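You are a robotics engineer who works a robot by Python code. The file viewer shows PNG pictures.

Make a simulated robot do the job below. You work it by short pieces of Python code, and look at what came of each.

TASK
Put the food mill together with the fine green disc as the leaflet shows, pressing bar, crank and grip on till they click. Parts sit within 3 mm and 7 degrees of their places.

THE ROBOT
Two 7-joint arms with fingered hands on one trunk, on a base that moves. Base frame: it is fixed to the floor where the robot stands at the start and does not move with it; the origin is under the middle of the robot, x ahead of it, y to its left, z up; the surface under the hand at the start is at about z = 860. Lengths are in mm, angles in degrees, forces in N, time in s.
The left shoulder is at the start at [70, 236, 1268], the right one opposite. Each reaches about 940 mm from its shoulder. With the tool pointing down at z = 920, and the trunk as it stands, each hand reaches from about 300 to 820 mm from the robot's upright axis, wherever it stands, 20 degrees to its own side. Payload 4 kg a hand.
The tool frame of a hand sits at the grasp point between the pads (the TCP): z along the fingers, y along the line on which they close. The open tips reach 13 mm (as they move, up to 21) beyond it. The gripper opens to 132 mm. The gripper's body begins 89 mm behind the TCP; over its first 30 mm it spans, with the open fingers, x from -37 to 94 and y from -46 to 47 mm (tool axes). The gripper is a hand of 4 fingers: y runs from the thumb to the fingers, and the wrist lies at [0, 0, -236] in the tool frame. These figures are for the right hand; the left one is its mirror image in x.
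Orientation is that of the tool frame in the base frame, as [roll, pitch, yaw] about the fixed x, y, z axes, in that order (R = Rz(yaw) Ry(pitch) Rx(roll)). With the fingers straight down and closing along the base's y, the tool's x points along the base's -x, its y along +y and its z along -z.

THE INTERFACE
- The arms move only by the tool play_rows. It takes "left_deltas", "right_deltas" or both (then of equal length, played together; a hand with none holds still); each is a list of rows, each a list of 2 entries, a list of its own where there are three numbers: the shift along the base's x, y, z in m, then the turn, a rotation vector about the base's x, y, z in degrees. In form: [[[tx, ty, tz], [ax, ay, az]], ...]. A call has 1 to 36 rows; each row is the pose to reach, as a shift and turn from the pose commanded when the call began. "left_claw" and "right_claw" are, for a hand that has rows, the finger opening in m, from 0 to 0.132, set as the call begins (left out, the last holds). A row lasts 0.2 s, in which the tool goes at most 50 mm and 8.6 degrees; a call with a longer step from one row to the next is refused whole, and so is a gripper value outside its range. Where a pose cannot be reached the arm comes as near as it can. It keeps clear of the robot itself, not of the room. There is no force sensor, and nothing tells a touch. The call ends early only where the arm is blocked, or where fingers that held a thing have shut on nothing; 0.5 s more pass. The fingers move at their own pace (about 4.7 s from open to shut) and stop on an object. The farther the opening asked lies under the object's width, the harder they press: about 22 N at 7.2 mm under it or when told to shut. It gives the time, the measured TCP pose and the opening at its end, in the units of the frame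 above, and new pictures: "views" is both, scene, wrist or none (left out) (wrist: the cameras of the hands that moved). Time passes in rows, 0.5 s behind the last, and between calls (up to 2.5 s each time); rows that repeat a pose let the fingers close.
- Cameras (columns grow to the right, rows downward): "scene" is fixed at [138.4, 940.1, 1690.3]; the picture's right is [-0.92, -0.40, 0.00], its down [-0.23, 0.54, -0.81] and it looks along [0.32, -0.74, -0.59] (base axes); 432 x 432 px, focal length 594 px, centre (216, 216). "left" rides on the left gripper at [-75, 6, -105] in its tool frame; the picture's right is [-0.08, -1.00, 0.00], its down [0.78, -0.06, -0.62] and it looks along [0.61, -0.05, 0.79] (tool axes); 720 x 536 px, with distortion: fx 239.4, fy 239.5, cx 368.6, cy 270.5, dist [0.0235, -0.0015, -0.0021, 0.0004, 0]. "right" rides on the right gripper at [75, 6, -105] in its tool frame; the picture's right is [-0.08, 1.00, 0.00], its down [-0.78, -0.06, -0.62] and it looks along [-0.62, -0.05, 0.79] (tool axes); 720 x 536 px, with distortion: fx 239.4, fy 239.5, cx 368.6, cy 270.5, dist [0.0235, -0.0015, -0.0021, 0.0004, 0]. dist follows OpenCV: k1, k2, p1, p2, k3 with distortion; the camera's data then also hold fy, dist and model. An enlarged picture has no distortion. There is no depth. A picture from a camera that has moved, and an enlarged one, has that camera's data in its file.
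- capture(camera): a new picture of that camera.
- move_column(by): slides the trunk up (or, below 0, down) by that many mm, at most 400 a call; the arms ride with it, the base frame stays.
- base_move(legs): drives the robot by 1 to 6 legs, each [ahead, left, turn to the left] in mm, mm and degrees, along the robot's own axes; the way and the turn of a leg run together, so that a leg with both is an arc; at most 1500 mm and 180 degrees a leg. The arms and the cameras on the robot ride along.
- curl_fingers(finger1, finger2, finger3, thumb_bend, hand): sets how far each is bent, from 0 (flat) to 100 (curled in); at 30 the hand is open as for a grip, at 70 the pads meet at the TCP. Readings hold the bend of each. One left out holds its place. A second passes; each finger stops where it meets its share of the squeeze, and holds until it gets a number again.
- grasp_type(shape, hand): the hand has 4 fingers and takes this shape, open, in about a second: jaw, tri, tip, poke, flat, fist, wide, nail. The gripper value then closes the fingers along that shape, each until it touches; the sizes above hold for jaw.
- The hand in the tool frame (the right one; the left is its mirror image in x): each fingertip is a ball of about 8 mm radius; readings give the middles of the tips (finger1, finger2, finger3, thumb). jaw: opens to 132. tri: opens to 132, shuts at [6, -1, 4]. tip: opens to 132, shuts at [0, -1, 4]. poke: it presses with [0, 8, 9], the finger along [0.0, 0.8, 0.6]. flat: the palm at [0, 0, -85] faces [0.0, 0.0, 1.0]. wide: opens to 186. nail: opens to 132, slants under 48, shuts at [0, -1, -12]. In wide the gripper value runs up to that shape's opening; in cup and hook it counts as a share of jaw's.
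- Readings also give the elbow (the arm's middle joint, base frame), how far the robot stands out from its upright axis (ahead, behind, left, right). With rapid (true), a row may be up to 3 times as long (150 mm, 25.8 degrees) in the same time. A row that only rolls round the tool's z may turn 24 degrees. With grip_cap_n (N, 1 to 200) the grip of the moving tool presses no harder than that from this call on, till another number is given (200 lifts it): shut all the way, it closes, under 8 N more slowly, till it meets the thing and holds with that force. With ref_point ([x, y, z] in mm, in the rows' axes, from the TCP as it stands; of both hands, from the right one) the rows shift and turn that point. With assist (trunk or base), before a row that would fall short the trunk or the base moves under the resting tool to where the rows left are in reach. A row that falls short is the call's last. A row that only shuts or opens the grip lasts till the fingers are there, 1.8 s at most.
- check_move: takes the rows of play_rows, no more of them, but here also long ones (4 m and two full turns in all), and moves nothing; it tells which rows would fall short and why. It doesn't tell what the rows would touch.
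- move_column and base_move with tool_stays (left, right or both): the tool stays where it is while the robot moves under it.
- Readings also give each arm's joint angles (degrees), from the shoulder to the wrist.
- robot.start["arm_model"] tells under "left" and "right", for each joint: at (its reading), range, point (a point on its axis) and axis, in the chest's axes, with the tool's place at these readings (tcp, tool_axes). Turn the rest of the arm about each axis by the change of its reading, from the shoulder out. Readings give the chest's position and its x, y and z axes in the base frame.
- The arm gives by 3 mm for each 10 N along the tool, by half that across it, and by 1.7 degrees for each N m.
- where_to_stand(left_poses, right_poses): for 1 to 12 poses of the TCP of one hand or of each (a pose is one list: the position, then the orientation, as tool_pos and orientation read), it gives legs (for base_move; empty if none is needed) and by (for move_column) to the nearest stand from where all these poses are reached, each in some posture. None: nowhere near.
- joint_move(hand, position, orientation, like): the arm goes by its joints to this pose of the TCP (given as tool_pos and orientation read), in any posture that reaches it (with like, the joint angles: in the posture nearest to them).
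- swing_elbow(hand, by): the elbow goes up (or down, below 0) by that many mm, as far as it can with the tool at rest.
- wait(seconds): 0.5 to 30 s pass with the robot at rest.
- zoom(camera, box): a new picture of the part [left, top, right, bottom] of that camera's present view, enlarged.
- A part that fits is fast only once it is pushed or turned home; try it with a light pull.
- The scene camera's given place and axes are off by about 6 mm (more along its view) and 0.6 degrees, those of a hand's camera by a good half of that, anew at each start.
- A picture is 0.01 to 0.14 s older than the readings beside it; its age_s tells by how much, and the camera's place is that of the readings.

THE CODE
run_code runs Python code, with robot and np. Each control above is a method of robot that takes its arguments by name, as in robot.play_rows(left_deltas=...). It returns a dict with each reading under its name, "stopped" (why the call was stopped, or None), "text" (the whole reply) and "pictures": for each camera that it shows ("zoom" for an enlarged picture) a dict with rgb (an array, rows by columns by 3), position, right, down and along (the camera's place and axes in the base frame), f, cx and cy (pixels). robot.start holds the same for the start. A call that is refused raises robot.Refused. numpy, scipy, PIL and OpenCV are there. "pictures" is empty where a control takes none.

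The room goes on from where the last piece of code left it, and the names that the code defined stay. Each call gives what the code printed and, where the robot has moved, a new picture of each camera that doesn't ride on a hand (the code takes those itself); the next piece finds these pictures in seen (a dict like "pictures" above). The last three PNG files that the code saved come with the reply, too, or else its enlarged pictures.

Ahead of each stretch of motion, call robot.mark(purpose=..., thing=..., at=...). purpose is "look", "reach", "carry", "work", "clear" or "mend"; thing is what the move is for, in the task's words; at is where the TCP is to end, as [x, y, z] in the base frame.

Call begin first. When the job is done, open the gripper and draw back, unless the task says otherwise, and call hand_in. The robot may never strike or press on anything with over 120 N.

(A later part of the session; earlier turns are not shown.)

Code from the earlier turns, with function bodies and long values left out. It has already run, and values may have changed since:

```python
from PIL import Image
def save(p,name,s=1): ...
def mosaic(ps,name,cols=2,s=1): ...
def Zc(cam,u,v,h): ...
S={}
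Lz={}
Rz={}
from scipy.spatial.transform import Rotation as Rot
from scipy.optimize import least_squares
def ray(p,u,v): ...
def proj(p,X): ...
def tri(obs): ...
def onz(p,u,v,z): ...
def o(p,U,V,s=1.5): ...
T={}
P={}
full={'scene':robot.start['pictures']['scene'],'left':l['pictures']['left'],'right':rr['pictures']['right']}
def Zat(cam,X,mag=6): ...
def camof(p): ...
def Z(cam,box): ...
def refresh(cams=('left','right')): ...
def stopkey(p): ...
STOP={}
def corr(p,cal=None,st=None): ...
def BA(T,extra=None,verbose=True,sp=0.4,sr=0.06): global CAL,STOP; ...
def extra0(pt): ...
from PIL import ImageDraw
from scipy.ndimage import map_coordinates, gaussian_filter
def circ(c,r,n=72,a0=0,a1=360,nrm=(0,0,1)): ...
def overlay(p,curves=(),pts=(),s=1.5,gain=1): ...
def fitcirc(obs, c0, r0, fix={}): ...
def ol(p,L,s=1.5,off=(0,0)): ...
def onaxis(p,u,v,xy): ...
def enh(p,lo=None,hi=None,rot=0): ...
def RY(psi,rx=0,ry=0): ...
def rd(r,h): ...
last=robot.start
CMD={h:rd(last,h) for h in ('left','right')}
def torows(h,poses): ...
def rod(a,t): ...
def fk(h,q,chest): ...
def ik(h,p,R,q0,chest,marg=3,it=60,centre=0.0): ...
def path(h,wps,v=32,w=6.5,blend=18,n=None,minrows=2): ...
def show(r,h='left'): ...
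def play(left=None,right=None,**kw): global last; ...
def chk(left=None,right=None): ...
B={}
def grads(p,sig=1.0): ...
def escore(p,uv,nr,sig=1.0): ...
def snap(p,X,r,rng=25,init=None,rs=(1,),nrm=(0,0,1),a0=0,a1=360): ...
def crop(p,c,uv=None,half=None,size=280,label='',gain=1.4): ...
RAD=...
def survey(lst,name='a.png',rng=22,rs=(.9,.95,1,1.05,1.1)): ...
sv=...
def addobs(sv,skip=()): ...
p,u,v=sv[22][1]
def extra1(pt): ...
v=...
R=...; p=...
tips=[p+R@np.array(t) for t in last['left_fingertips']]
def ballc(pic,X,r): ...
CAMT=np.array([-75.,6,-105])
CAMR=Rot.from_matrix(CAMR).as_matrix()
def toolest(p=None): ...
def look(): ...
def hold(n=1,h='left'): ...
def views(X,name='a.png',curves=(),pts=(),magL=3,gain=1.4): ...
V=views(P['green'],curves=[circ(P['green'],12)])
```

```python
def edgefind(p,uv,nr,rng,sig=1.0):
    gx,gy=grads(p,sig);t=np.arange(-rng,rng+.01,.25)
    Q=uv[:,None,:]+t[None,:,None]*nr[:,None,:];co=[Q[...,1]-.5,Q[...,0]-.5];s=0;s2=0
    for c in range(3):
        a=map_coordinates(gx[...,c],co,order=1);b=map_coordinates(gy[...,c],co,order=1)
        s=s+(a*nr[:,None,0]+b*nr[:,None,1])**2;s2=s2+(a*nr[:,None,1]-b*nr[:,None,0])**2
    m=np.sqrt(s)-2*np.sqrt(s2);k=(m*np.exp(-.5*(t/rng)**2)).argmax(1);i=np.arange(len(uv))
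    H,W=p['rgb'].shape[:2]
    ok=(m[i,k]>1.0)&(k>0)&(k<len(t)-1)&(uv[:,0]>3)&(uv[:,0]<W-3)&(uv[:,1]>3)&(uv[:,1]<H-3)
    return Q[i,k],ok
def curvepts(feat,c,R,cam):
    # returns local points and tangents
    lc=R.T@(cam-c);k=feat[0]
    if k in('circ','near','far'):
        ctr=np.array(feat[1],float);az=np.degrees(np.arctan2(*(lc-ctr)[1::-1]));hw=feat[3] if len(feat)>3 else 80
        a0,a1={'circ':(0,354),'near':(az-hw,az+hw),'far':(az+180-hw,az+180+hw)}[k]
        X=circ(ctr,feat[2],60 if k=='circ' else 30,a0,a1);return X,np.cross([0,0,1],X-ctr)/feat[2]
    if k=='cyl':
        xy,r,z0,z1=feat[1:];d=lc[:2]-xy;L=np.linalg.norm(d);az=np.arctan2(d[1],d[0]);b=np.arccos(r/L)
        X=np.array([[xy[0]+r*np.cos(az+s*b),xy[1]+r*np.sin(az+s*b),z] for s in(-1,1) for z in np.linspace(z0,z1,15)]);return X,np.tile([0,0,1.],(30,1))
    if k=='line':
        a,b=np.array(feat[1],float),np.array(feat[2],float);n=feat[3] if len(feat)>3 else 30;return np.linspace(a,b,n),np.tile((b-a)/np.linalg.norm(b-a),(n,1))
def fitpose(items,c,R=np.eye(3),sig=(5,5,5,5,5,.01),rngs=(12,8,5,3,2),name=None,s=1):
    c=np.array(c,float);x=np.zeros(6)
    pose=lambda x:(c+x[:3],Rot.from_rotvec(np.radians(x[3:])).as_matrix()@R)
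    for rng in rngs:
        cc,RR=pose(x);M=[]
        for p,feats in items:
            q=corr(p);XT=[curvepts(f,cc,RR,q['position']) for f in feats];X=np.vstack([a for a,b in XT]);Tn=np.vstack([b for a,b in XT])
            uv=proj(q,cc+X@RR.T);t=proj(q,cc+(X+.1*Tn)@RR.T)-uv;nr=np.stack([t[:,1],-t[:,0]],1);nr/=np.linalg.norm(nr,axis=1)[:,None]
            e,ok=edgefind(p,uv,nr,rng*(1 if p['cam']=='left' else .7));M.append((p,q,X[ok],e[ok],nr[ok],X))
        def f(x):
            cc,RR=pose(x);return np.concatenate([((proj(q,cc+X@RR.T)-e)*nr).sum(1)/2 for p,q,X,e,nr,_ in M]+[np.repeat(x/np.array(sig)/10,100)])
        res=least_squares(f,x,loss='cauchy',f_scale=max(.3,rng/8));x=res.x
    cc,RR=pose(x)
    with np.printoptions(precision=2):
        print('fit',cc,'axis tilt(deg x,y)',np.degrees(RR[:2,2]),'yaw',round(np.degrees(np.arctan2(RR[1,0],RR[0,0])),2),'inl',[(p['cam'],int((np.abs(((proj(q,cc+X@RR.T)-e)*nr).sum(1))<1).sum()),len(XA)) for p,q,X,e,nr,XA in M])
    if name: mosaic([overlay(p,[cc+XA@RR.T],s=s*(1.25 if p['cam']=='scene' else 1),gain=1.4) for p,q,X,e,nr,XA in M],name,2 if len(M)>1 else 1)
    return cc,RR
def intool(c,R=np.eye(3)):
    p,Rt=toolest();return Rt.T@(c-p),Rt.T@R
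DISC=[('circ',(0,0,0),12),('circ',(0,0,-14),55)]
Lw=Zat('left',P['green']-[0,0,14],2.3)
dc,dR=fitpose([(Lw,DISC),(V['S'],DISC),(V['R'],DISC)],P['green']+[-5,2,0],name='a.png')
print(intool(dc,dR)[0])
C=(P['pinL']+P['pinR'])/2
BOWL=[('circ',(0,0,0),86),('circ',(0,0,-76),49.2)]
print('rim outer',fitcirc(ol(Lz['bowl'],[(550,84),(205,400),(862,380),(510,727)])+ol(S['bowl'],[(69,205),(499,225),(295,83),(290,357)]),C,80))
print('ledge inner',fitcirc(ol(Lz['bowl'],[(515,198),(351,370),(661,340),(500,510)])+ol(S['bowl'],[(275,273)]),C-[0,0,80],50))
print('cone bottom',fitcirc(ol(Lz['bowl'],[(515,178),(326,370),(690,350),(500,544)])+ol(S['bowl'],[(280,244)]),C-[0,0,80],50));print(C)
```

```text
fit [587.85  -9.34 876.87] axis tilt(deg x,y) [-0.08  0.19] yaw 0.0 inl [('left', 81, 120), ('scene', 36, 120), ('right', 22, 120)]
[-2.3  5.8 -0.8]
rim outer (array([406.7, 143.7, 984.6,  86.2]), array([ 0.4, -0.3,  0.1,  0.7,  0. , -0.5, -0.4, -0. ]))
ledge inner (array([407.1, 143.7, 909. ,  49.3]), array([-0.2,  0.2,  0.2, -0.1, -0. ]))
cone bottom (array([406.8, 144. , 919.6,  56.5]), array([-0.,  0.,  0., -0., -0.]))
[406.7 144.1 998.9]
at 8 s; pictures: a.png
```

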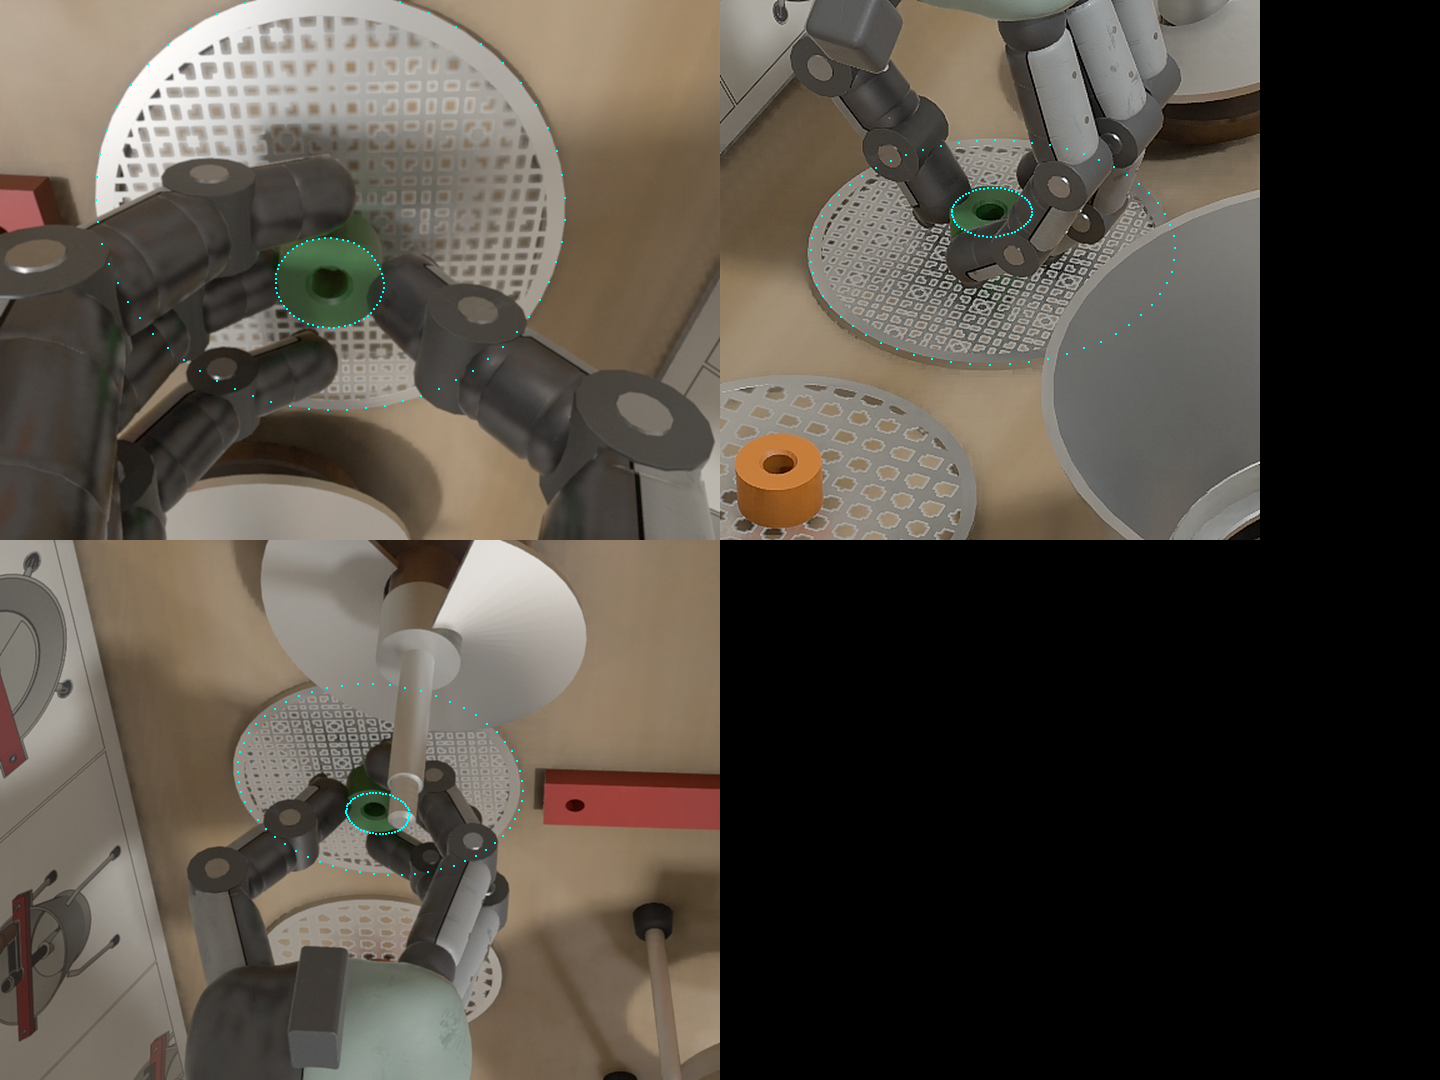

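```python
robot.mark(purpose='carry',thing='fine green disc',at=[412,142,926])
r=play(left=path('left',[([594.5,-11,890],RY(88)),([590,-4,925],RY(88))],v=10,blend=6))
look()
ct=np.array([-2.3,5.8,-.8]);p,R=toolest();c=p+R@ct
V=views(c,'b.png',magL=2.0)
dc,dR=fitpose([(V['L'],DISC),(V['S'],DISC),(V['R'],DISC)],c,name='a.png',rngs=(20,14,8,5,3,2));print(intool(dc,dR)[0])
```

```text
left t 9.5 stopped None pos [590.   -3.6 925.2] err [0.  0.4 0.2] roterr [0.3  0.09 0.1 ] gap 17.1
   tips [[-23.4, 13.8, 5.0], [0.4, 18.3, 6.3], [23.1, 14.0, 4.5], [0.5, -18.2, 3.8]] bend [67.0, 63.0, 67.0, 65.0] q [102.6, 0.4, -118.5, 70.9, -66.9, 20.8, -20.3] elbow [410.7, 208.5, 1327.5] chest [5.0, -1.9, 1267.4]
cam-tool [589.35  -4.   924.83] err [-0.65  0.   -0.17] [0.2  0.18 0.08] rightcam [ 532.7 -428.2 1237.8]
fit [588.45  -2.19 923.17] axis tilt(deg x,y) [ 1.76 -0.02] yaw 0.0 inl [('left', 26, 120), ('scene', 102, 120), ('right', 89, 120)]
[-1.8  1.   1.7]
at 9 s; pictures: scene, b.png, a.png
```

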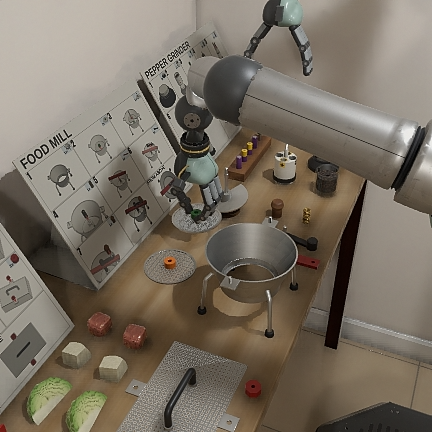

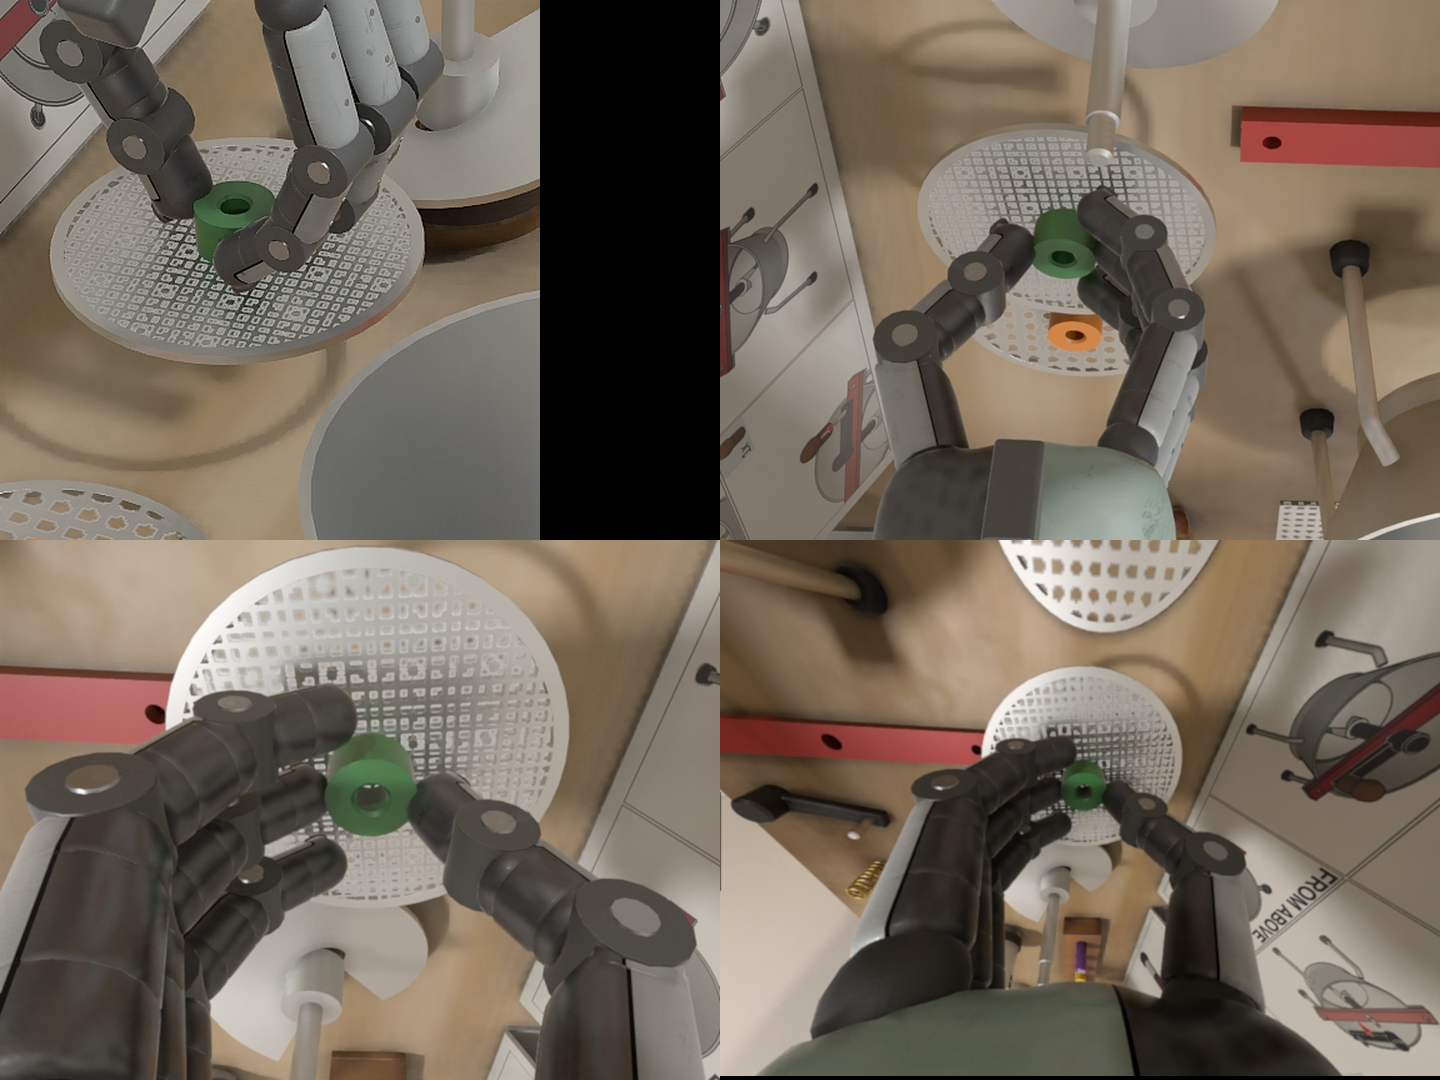

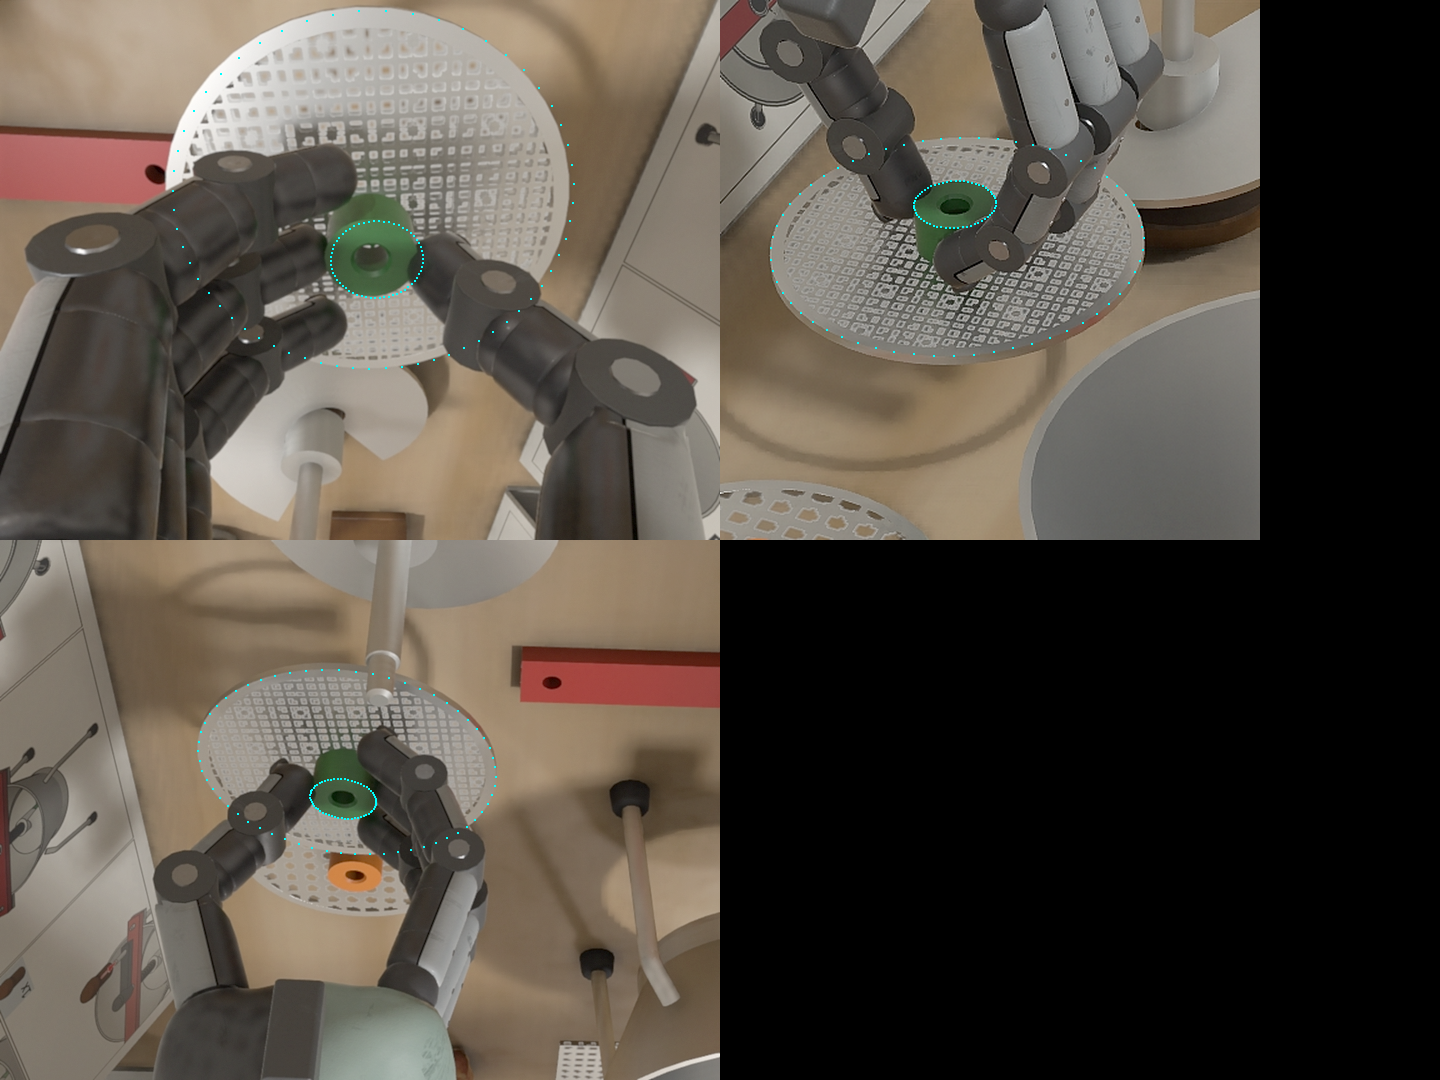

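```python
Rg=RY(88,ry=-1.7)
ct=np.array([-2.2,1.6,1.7])
tgt=np.array([406.8,143.9,952])-Rg@ct;print(tgt)
pl=path('left',[([560,20,1040],RY(88)),([tgt[0],tgt[1],1040],Rg),(tgt,Rg)],v=22,blend=14)
print(np.array([p for p,R in pl]))
assert chk(left=pl)
r=play(left=pl)
look()
p,R=toolest();c=p+R@ct
V=views(c,'b.png',magL=1.8)
dc,dR=fitpose([(V['L'],DISC)],c,rngs=(14,8,5,3,2));print(intool(dc,dR)[0])
dc2,dR2=fitpose([(V['S'],DISC)],c,sig=(5,5,.3,5,5,.01),rngs=(14,8,5,3,2))
bc=np.array([406.8,143.9,0])
cv=[circ(dc,12),circ(dc-14*dR[:,2],55,nrm=dR[:,2]),circ(bc+[0,0,984.6],86,200),circ(bc+[0,0,919.6],56.5)]
mosaic([overlay(V['L'],cv,s=1),overlay(full['left'],cv,[P['pinL'],P['pinR']],s=1),overlay(V['S'],cv,s=1.25),overlay(V['R'],cv,s=1)],'a.png')
```

```text
[408.3 141.6 953.7]
[[ 588.7   -2.9  930.1]
 [ 584.7    0.2  945.3]
 [ 579.5    4.4  965.3]
 [ 574.2    8.6  985.4]
 [ 569.    12.8 1005.5]
 [ 563.2   17.4 1024.6]
 [ 553.7   25.  1037. ]
 [ 538.8   37.  1039.9]
 [ 522.4   50.2 1040. ]
 [ 505.9   63.4 1040. ]
 [ 489.4   76.6 1040. ]
 [ 472.9   89.9 1040. ]
 [ 456.3  103.1 1040. ]
 [ 439.8  116.3 1040. ]
 [ 423.8  129.2 1039.5]
 [ 412.   138.7 1033.4]
 [ 408.5  141.5 1016.7]
 [ 408.3  141.6  995.8]
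 [ 408.3  141.6  974.7]
 [ 408.3  141.6  958.9]
 [ 408.3  141.6  953.7]]
left t 14.2 stopped None pos [408.5 141.8 953.9] err [0.23 0.15 0.16] roterr [ 0.04 -0.    0.1 ] gap 17.7
   tips [[-23.4, 13.9, 5.2], [0.4, 18.3, 6.3], [23.5, 14.3, 5.4], [-0.5, -18.8, 2.7]] bend [67.0, 64.0, 66.0, 64.0] q [114.5, 32.8, -119.3, 129.4, -65.3, 4.5, 0.8] elbow [352.0, 400.7, 1382.4] chest [3.4, -1.1, 1267.7]
cam-tool [408.32 142.43 952.51] err [ 0.05  0.79 -1.24] [-0.12 -0.07  0.07] rightcam [ 532.5 -427.7 1237.9]
fit [406.56 144.97 951.14] axis tilt(deg x,y) [0.14 0.8 ] yaw -0.0 inl [('left', 81, 120)]
[-2.5  1.9  1.3]
fit [406.35 144.83 950.77] axis tilt(deg x,y) [0.47 0.8 ] yaw -0.0 inl [('scene', 74, 120)]
at 14 s; pictures: scene, b.png, a.png
```

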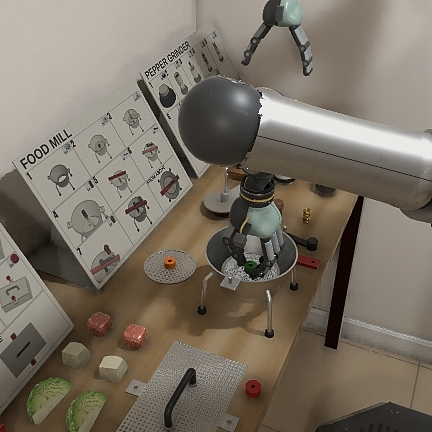

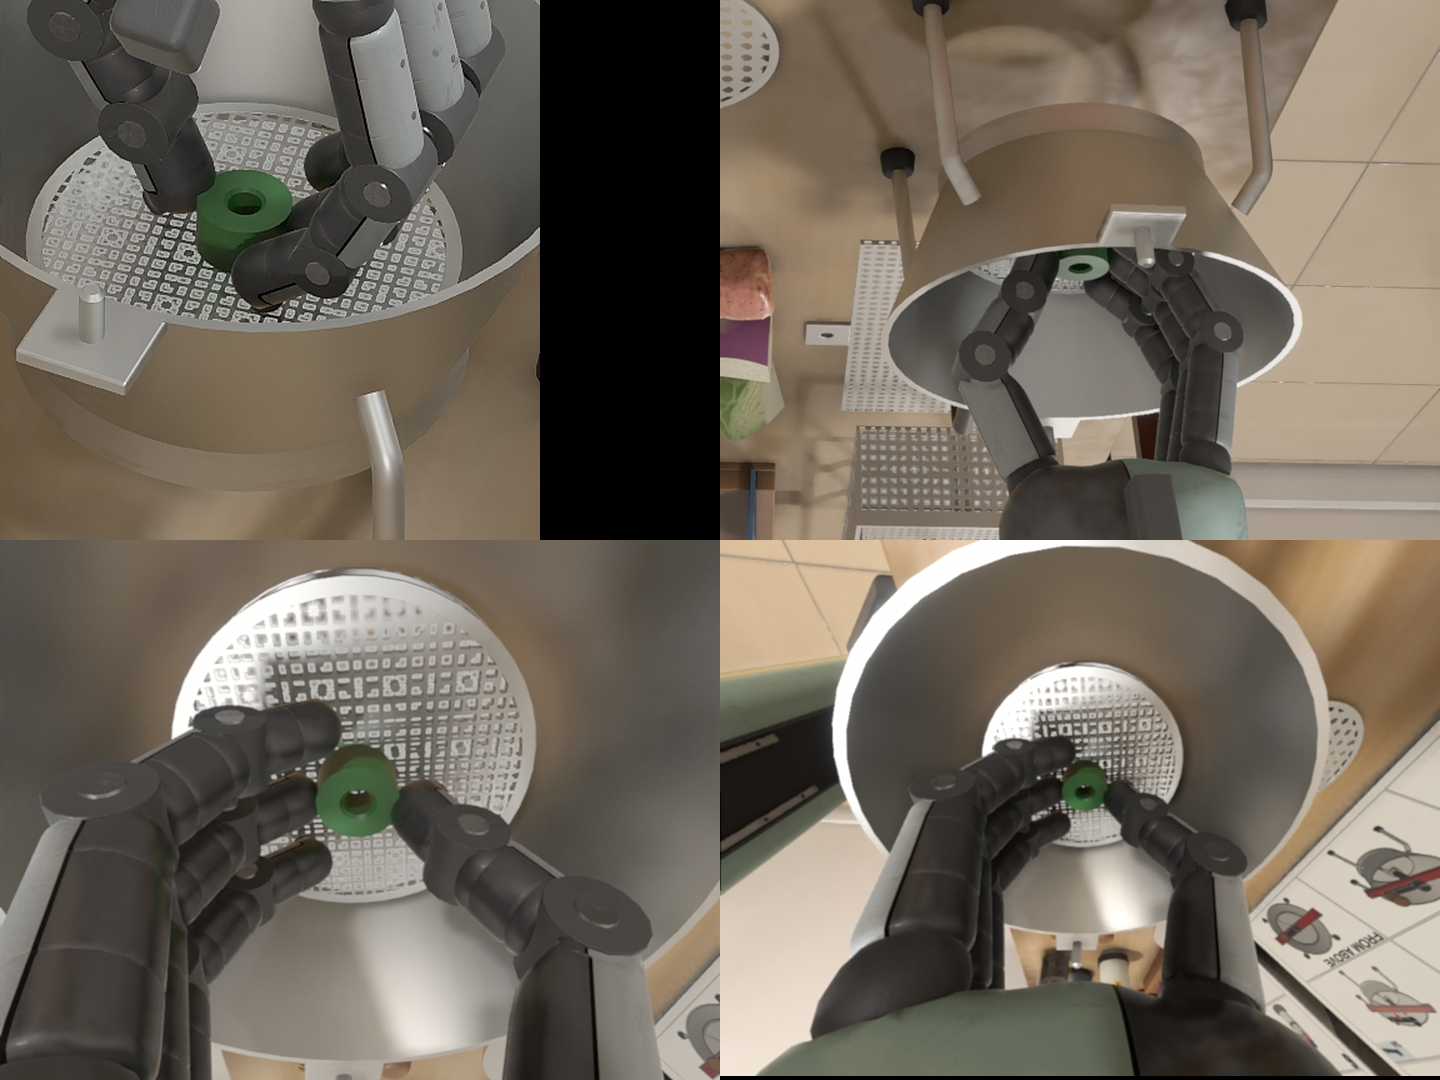

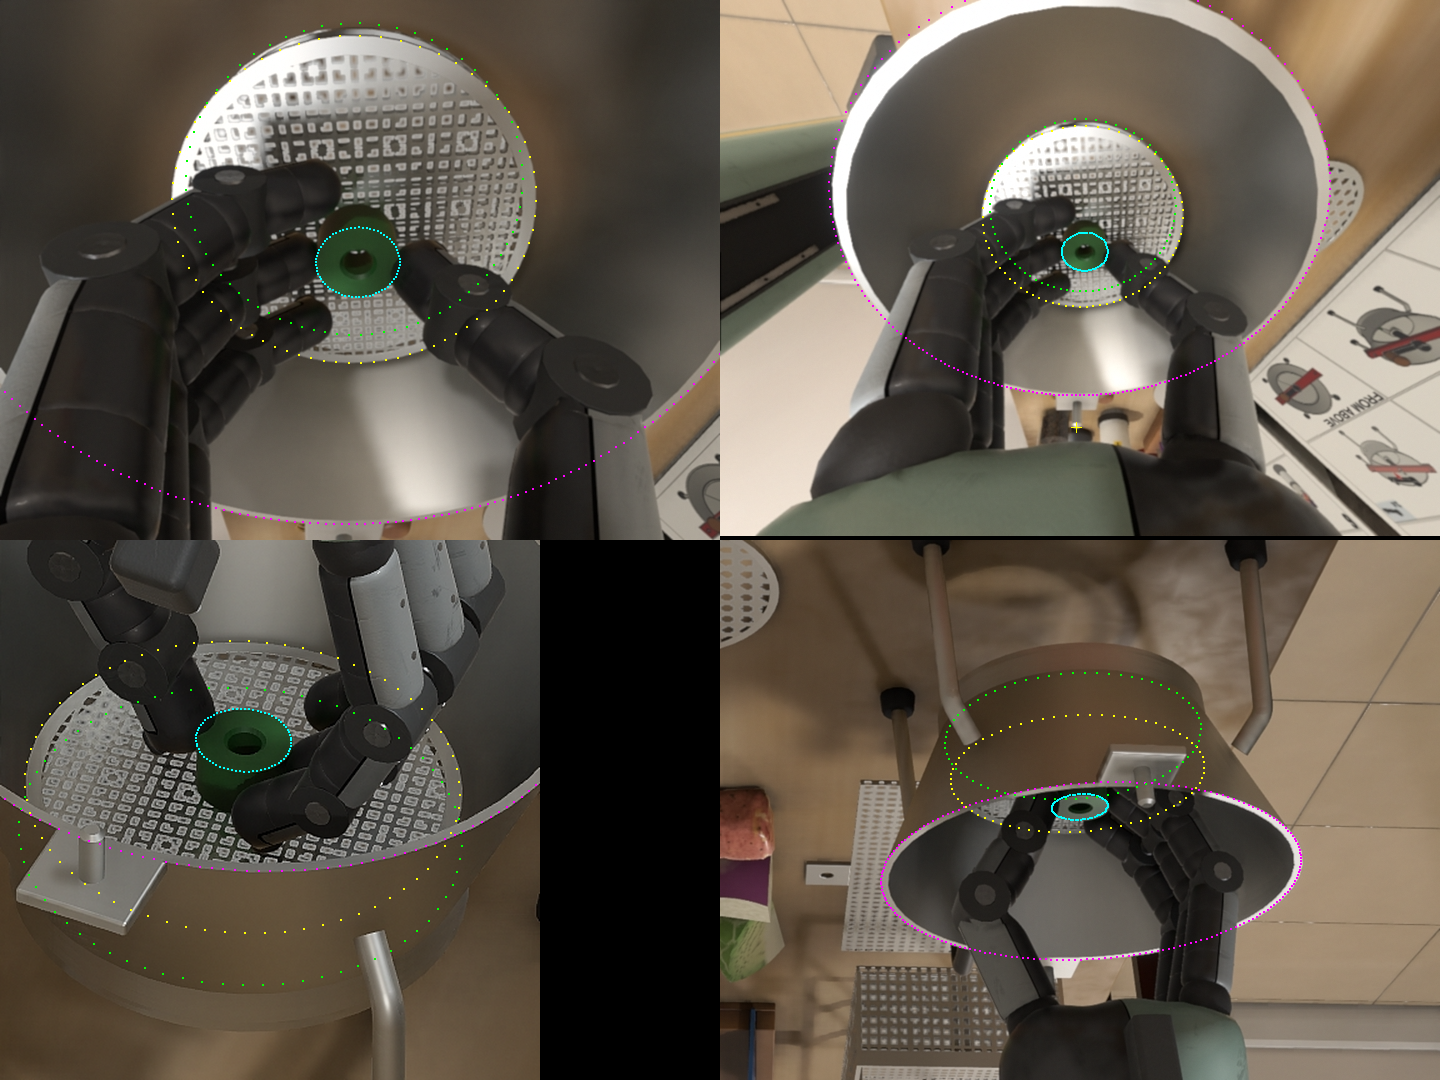

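```python
def rel(d,rv=(0,0,0),h='left'): return (CMD[h][0]+np.array(d,float),Rot.from_rotvec(np.radians(rv)).as_matrix()@CMD[h][1])
r=play(left=path('left',[rel([.3,-1.3,-9],[.7,0,0]),rel([.3,-1.3,-25],[.7,0,0])],v=6,blend=2))
look()
p,R=toolest();c=p+R@ct
V=views(c,'b.png',magL=1.8)
dc,dR=fitpose([(V['L'],DISC)],c,rngs=(14,8,5,3,2));print(intool(dc,dR)[0])
dc2,dR2=fitpose([(V['S'],DISC)],dc,sig=(5,5,.3,5,5,.01),rngs=(14,8,5,3,2))
```

```text
left t 15.8 stopped None pos [408.4 142.3 929.1] err [-0.17  1.95  0.36] roterr [ 0.03 -0.23  0.1 ] gap 18.0
   tips [[-23.4, 13.9, 5.2], [0.0, 17.9, 4.7], [23.5, 14.3, 5.4], [-0.5, -18.8, 2.7]] bend [67.0, 64.0, 66.0, 64.0] q [111.2, 31.1, -120.8, 127.9, -64.6, 0.8, 0.5] elbow [366.4, 392.5, 1366.4] chest [3.4, -1.1, 1267.7]
cam-tool [408.73 141.44 928.9 ] err [0.15 1.09 0.16] [-0.04 -0.09 -0.02] rightcam [ 532.5 -427.8 1237.9]
fit [406.99 143.95 927.62] axis tilt(deg x,y) [-0.12  0.27] yaw 0.0 inl [('left', 80, 120)]
[-2.4  1.9  1.3]
fit [406.43 144.93 927.62] axis tilt(deg x,y) [0.49 0.05] yaw -0.0 inl [('scene', 70, 120)]
at 16 s; pictures: scene, b.png
```

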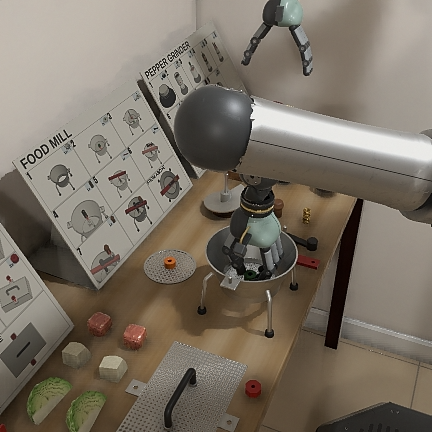

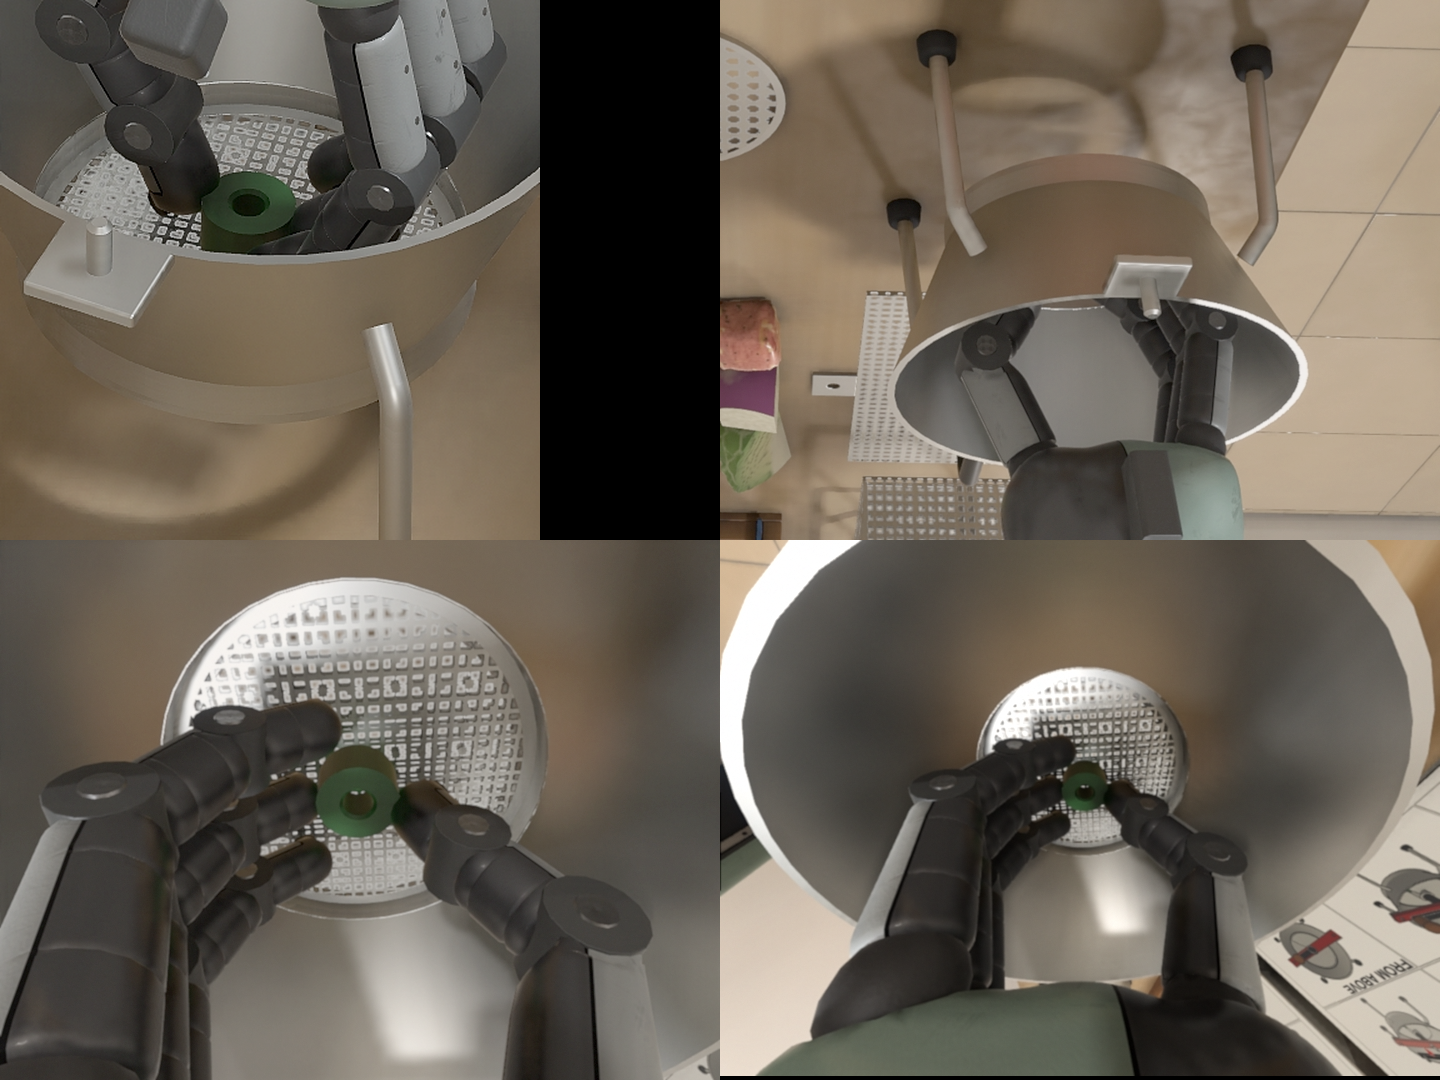

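```python
robot.mark(purpose='clear',thing='fine green disc',at=[408,141,1030])
r=play(left=[rel([0,0,-.8])]*3,left_claw=0.042)
look()
V=views(dc,'b.png',magL=1.8)
Lh=Zat('left',dc,6)
dc,dR=fitpose([(V['L'],DISC),(Lh,DISC[:1])],dc-[0,0,1],rngs=(14,8,5,3,2),sig=(5,5,5,.3,.3,.01),name='a.png');print(intool(dc,dR)[0])
dc2,dR2=fitpose([(V['S'],DISC)],dc,sig=(5,5,.1,.1,.1,.01),rngs=(14,8,5,3,2))
sc,_=fitpose([(V['L'],[('circ',(0,0,0),56.3)])],[406.8,143.9,919.8],sig=(5,5,5,.1,.1,.01),rngs=(5,3,2),name='c.png')
```

```text
left t 17.9 stopped None pos [408.2 141.7 928.8] err [-0.37  1.35  0.86] roterr [ 0.03 -0.23  0.1 ] gap 41.6
   tips [[-23.3, 28.8, 5.4], [-0.5, 27.8, 4.9], [23.6, 30.2, 5.1], [0.6, -29.3, 3.9]] bend [58.0, 58.0, 57.0, 58.0] q [111.1, 31.0, -120.7, 127.7, -64.6, 0.9, 0.6] elbow [366.1, 390.7, 1363.1] chest [3.2, -1.2, 1267.7]
cam-tool [407.55 141.19 928.44] err [-1.02  0.85  0.49] [-0.08 -0.05  0.06] rightcam [ 532.5 -427.8 1237.9]
fit [406.06 144.67 927.28] axis tilt(deg x,y) [-0.06  0.14] yaw 0.0 inl [('left', 88, 120), ('left', 59, 60)]
[-3.4  1.6  1.1]
fit [406.56 145.29 927.28] axis tilt(deg x,y) [0.   0.01] yaw -0.0 inl [('scene', 77, 120)]
fit [405.86 143.87 919.15] axis tilt(deg x,y) [0. 0.] yaw 0.0 inl [('left', 40, 60)]
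at 18 s; pictures: scene, b.png, a.png, c.png
```

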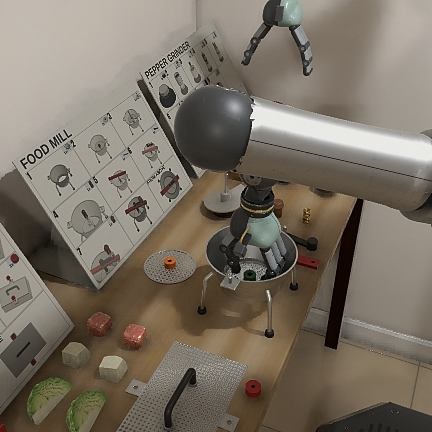

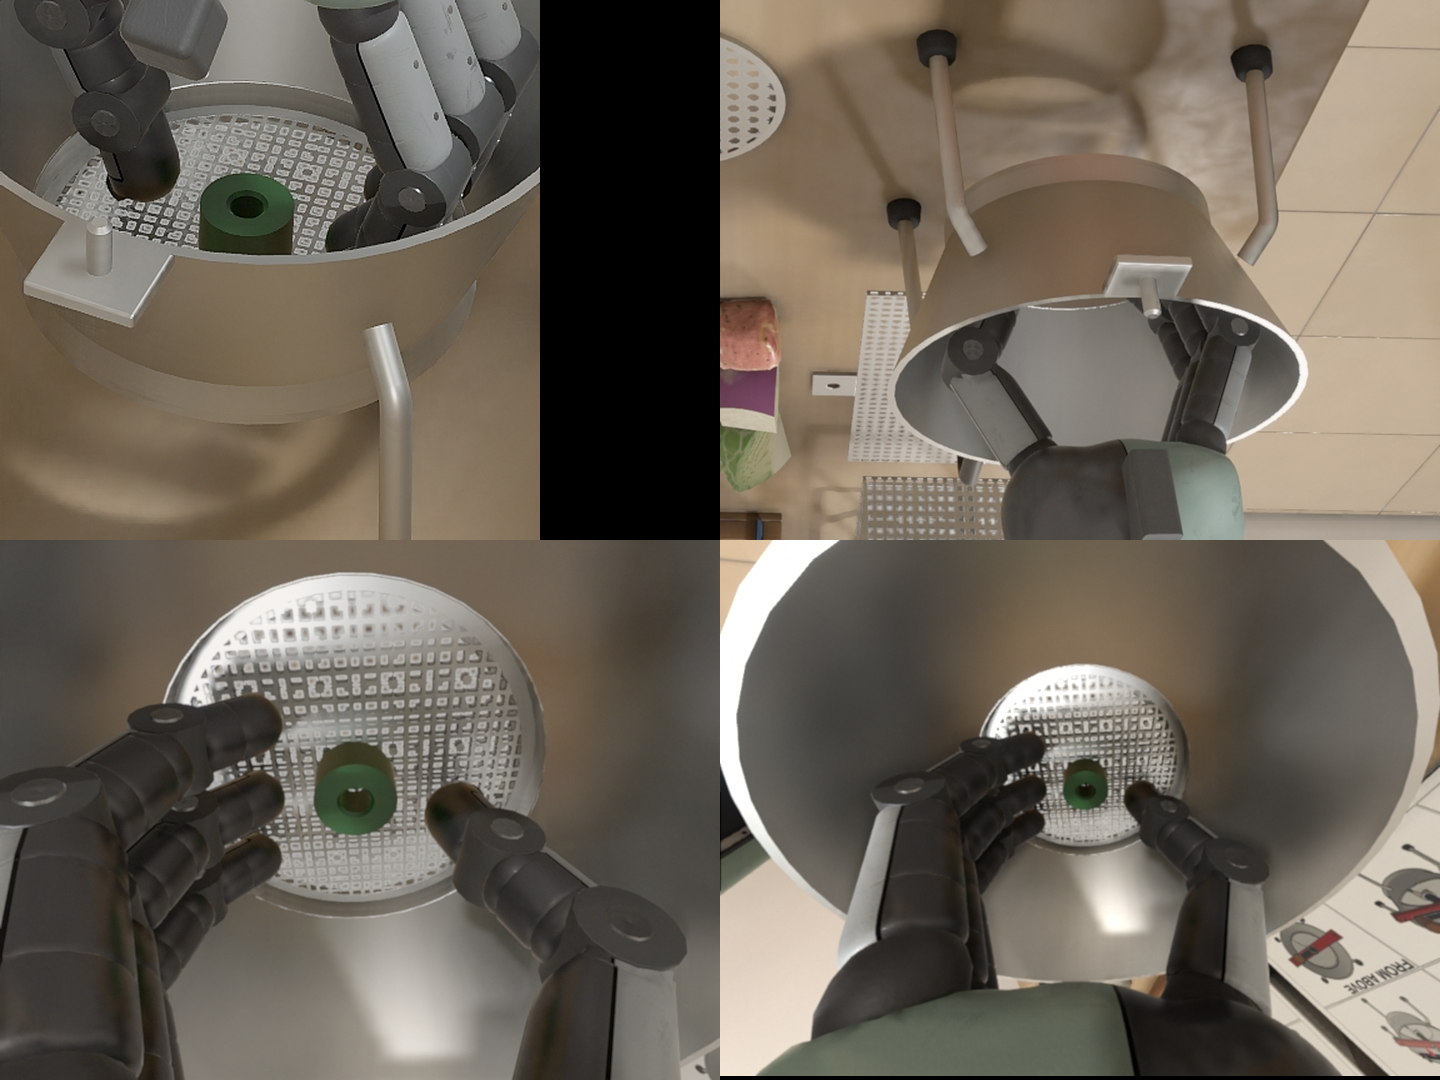

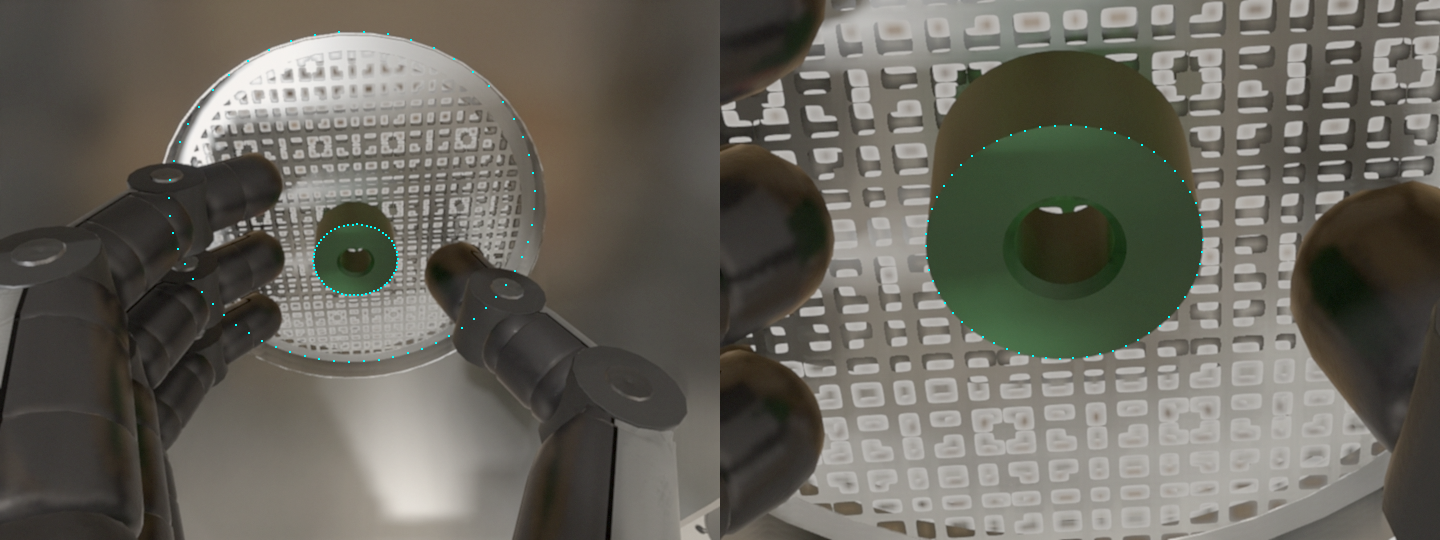

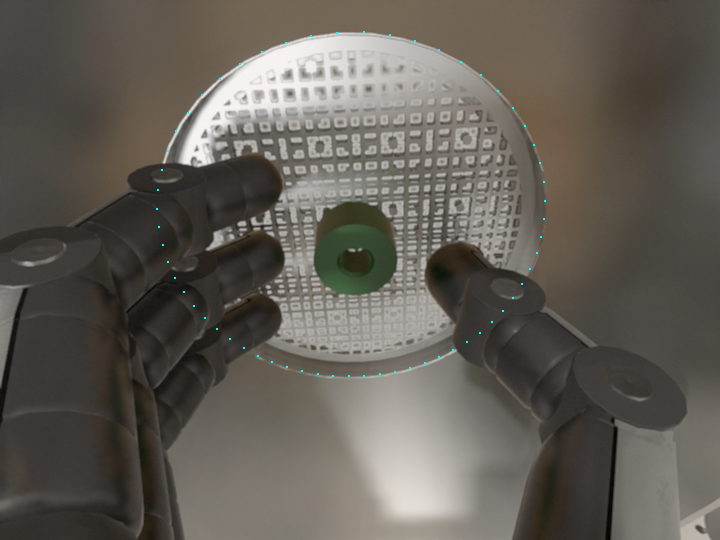

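```python
HUB=np.array([406.7,144.7,927.0])
T['green0']=T.pop('green');P['green0']=P['green']
robot.mark(purpose='reach',thing='blade shaft',at=[566.9,-120.2,952])
p0=CMD['left'][0]
pl=path('left',[([p0[0],p0[1],1035],RY(88)),([566.9,-120.2,1025],RY(129)),([566.9,-120.2,975],RY(129))],v=30,blend=16)
print(np.array([p for p,R in pl]))
assert chk(left=pl)
r=play(left=pl,left_claw=0.034)
look()
V=views([566.9,-120.2,950],'b.png',magL=2.5)
SHAFT=[('circ',(0,0,0),2.8),('circ',(0,0,-66.2),12.9),('cyl',(0,0),5.0,-64,-16),('cyl',(0,0),4.0,-13,-2),('near',(0,0,-14.5),5.0)]
for k in V: sc,sR=fitpose([(V[k],SHAFT)],P['shafttop'],sig=(5,5,5 if k=='L' else .1,.1,.1,.01),rngs=(8,5,3,2));print(intool(sc)[0])
sc,sR=fitpose([(V[k],SHAFT) for k in V],P['shafttop'],rngs=(8,5,3,2),name='a.png')
```

```text
[[ 408.6  140.3  935.3]
 [ 408.6  140.3  957.1]
 [ 408.6  140.3  986. ]
 [ 409.   139.7 1014. ]
 [ 414.6  130.4 1031.7]
 [ 428.1  108.2 1033.7]
 [ 443.1   83.6 1032.8]
 [ 458.1   58.9 1031.9]
 [ 473.1   34.2 1030.9]
 [ 488.1    9.5 1030. ]
 [ 503.   -15.1 1029. ]
 [ 518.   -39.8 1028.1]
 [ 533.   -64.5 1027.1]
 [ 548.   -89.1 1026.1]
 [ 561.3 -110.9 1022. ]
 [ 566.5 -119.6 1003. ]
 [ 566.9 -120.2  982.1]
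 [ 566.9 -120.2  975. ]]
left t 22.4 stopped None pos [ 565.3 -117.7  973.8] err [-1.6  2.5 -1.2] roterr [ 0.08  0.06 -0.4 ] gap 34.2
   tips [[-23.0, 25.2, 5.6], [-0.2, 24.2, 4.3], [23.6, 25.2, 5.0], [-0.2, -26.9, 2.3]] bend [60.0, 60.0, 60.0, 59.0] q [107.7, -16.4, -119.3, 59.5, -68.0, 31.6, 26.4] elbow [383.6, 109.5, 1351.2] chest [4.4, -2.4, 1266.9]
cam-tool [ 564.93 -117.36  973.17] err [-1.97  2.84 -1.83] [ 0.05  0.09 -0.28] rightcam [ 532.7 -428.3 1237.7]
fit [ 566.79 -119.98  976.06] axis tilt(deg x,y) [-0.01  0.01] yaw 0.0 inl [('scene', 174, 210)]
[ 3.2  0.2 -2.9]
fit [ 566.78 -120.36  976.07] axis tilt(deg x,y) [-0.    0.02] yaw 0.0 inl [('right', 149, 210)]
[ 3.5  0.4 -2.9]
fit [ 566.28 -119.41  975.85] axis tilt(deg x,y) [-0.01 -0.  ] yaw -0.0 inl [('left', 152, 210)]
[ 2.4  0.2 -2.7]
fit [ 566.75 -119.88  975.76] axis tilt(deg x,y) [-0.11  0.19] yaw 0.0 inl [('scene', 169, 210), ('right', 152, 210), ('left', 108, 210)]
at 22 s; pictures: scene, b.png, a.png
```

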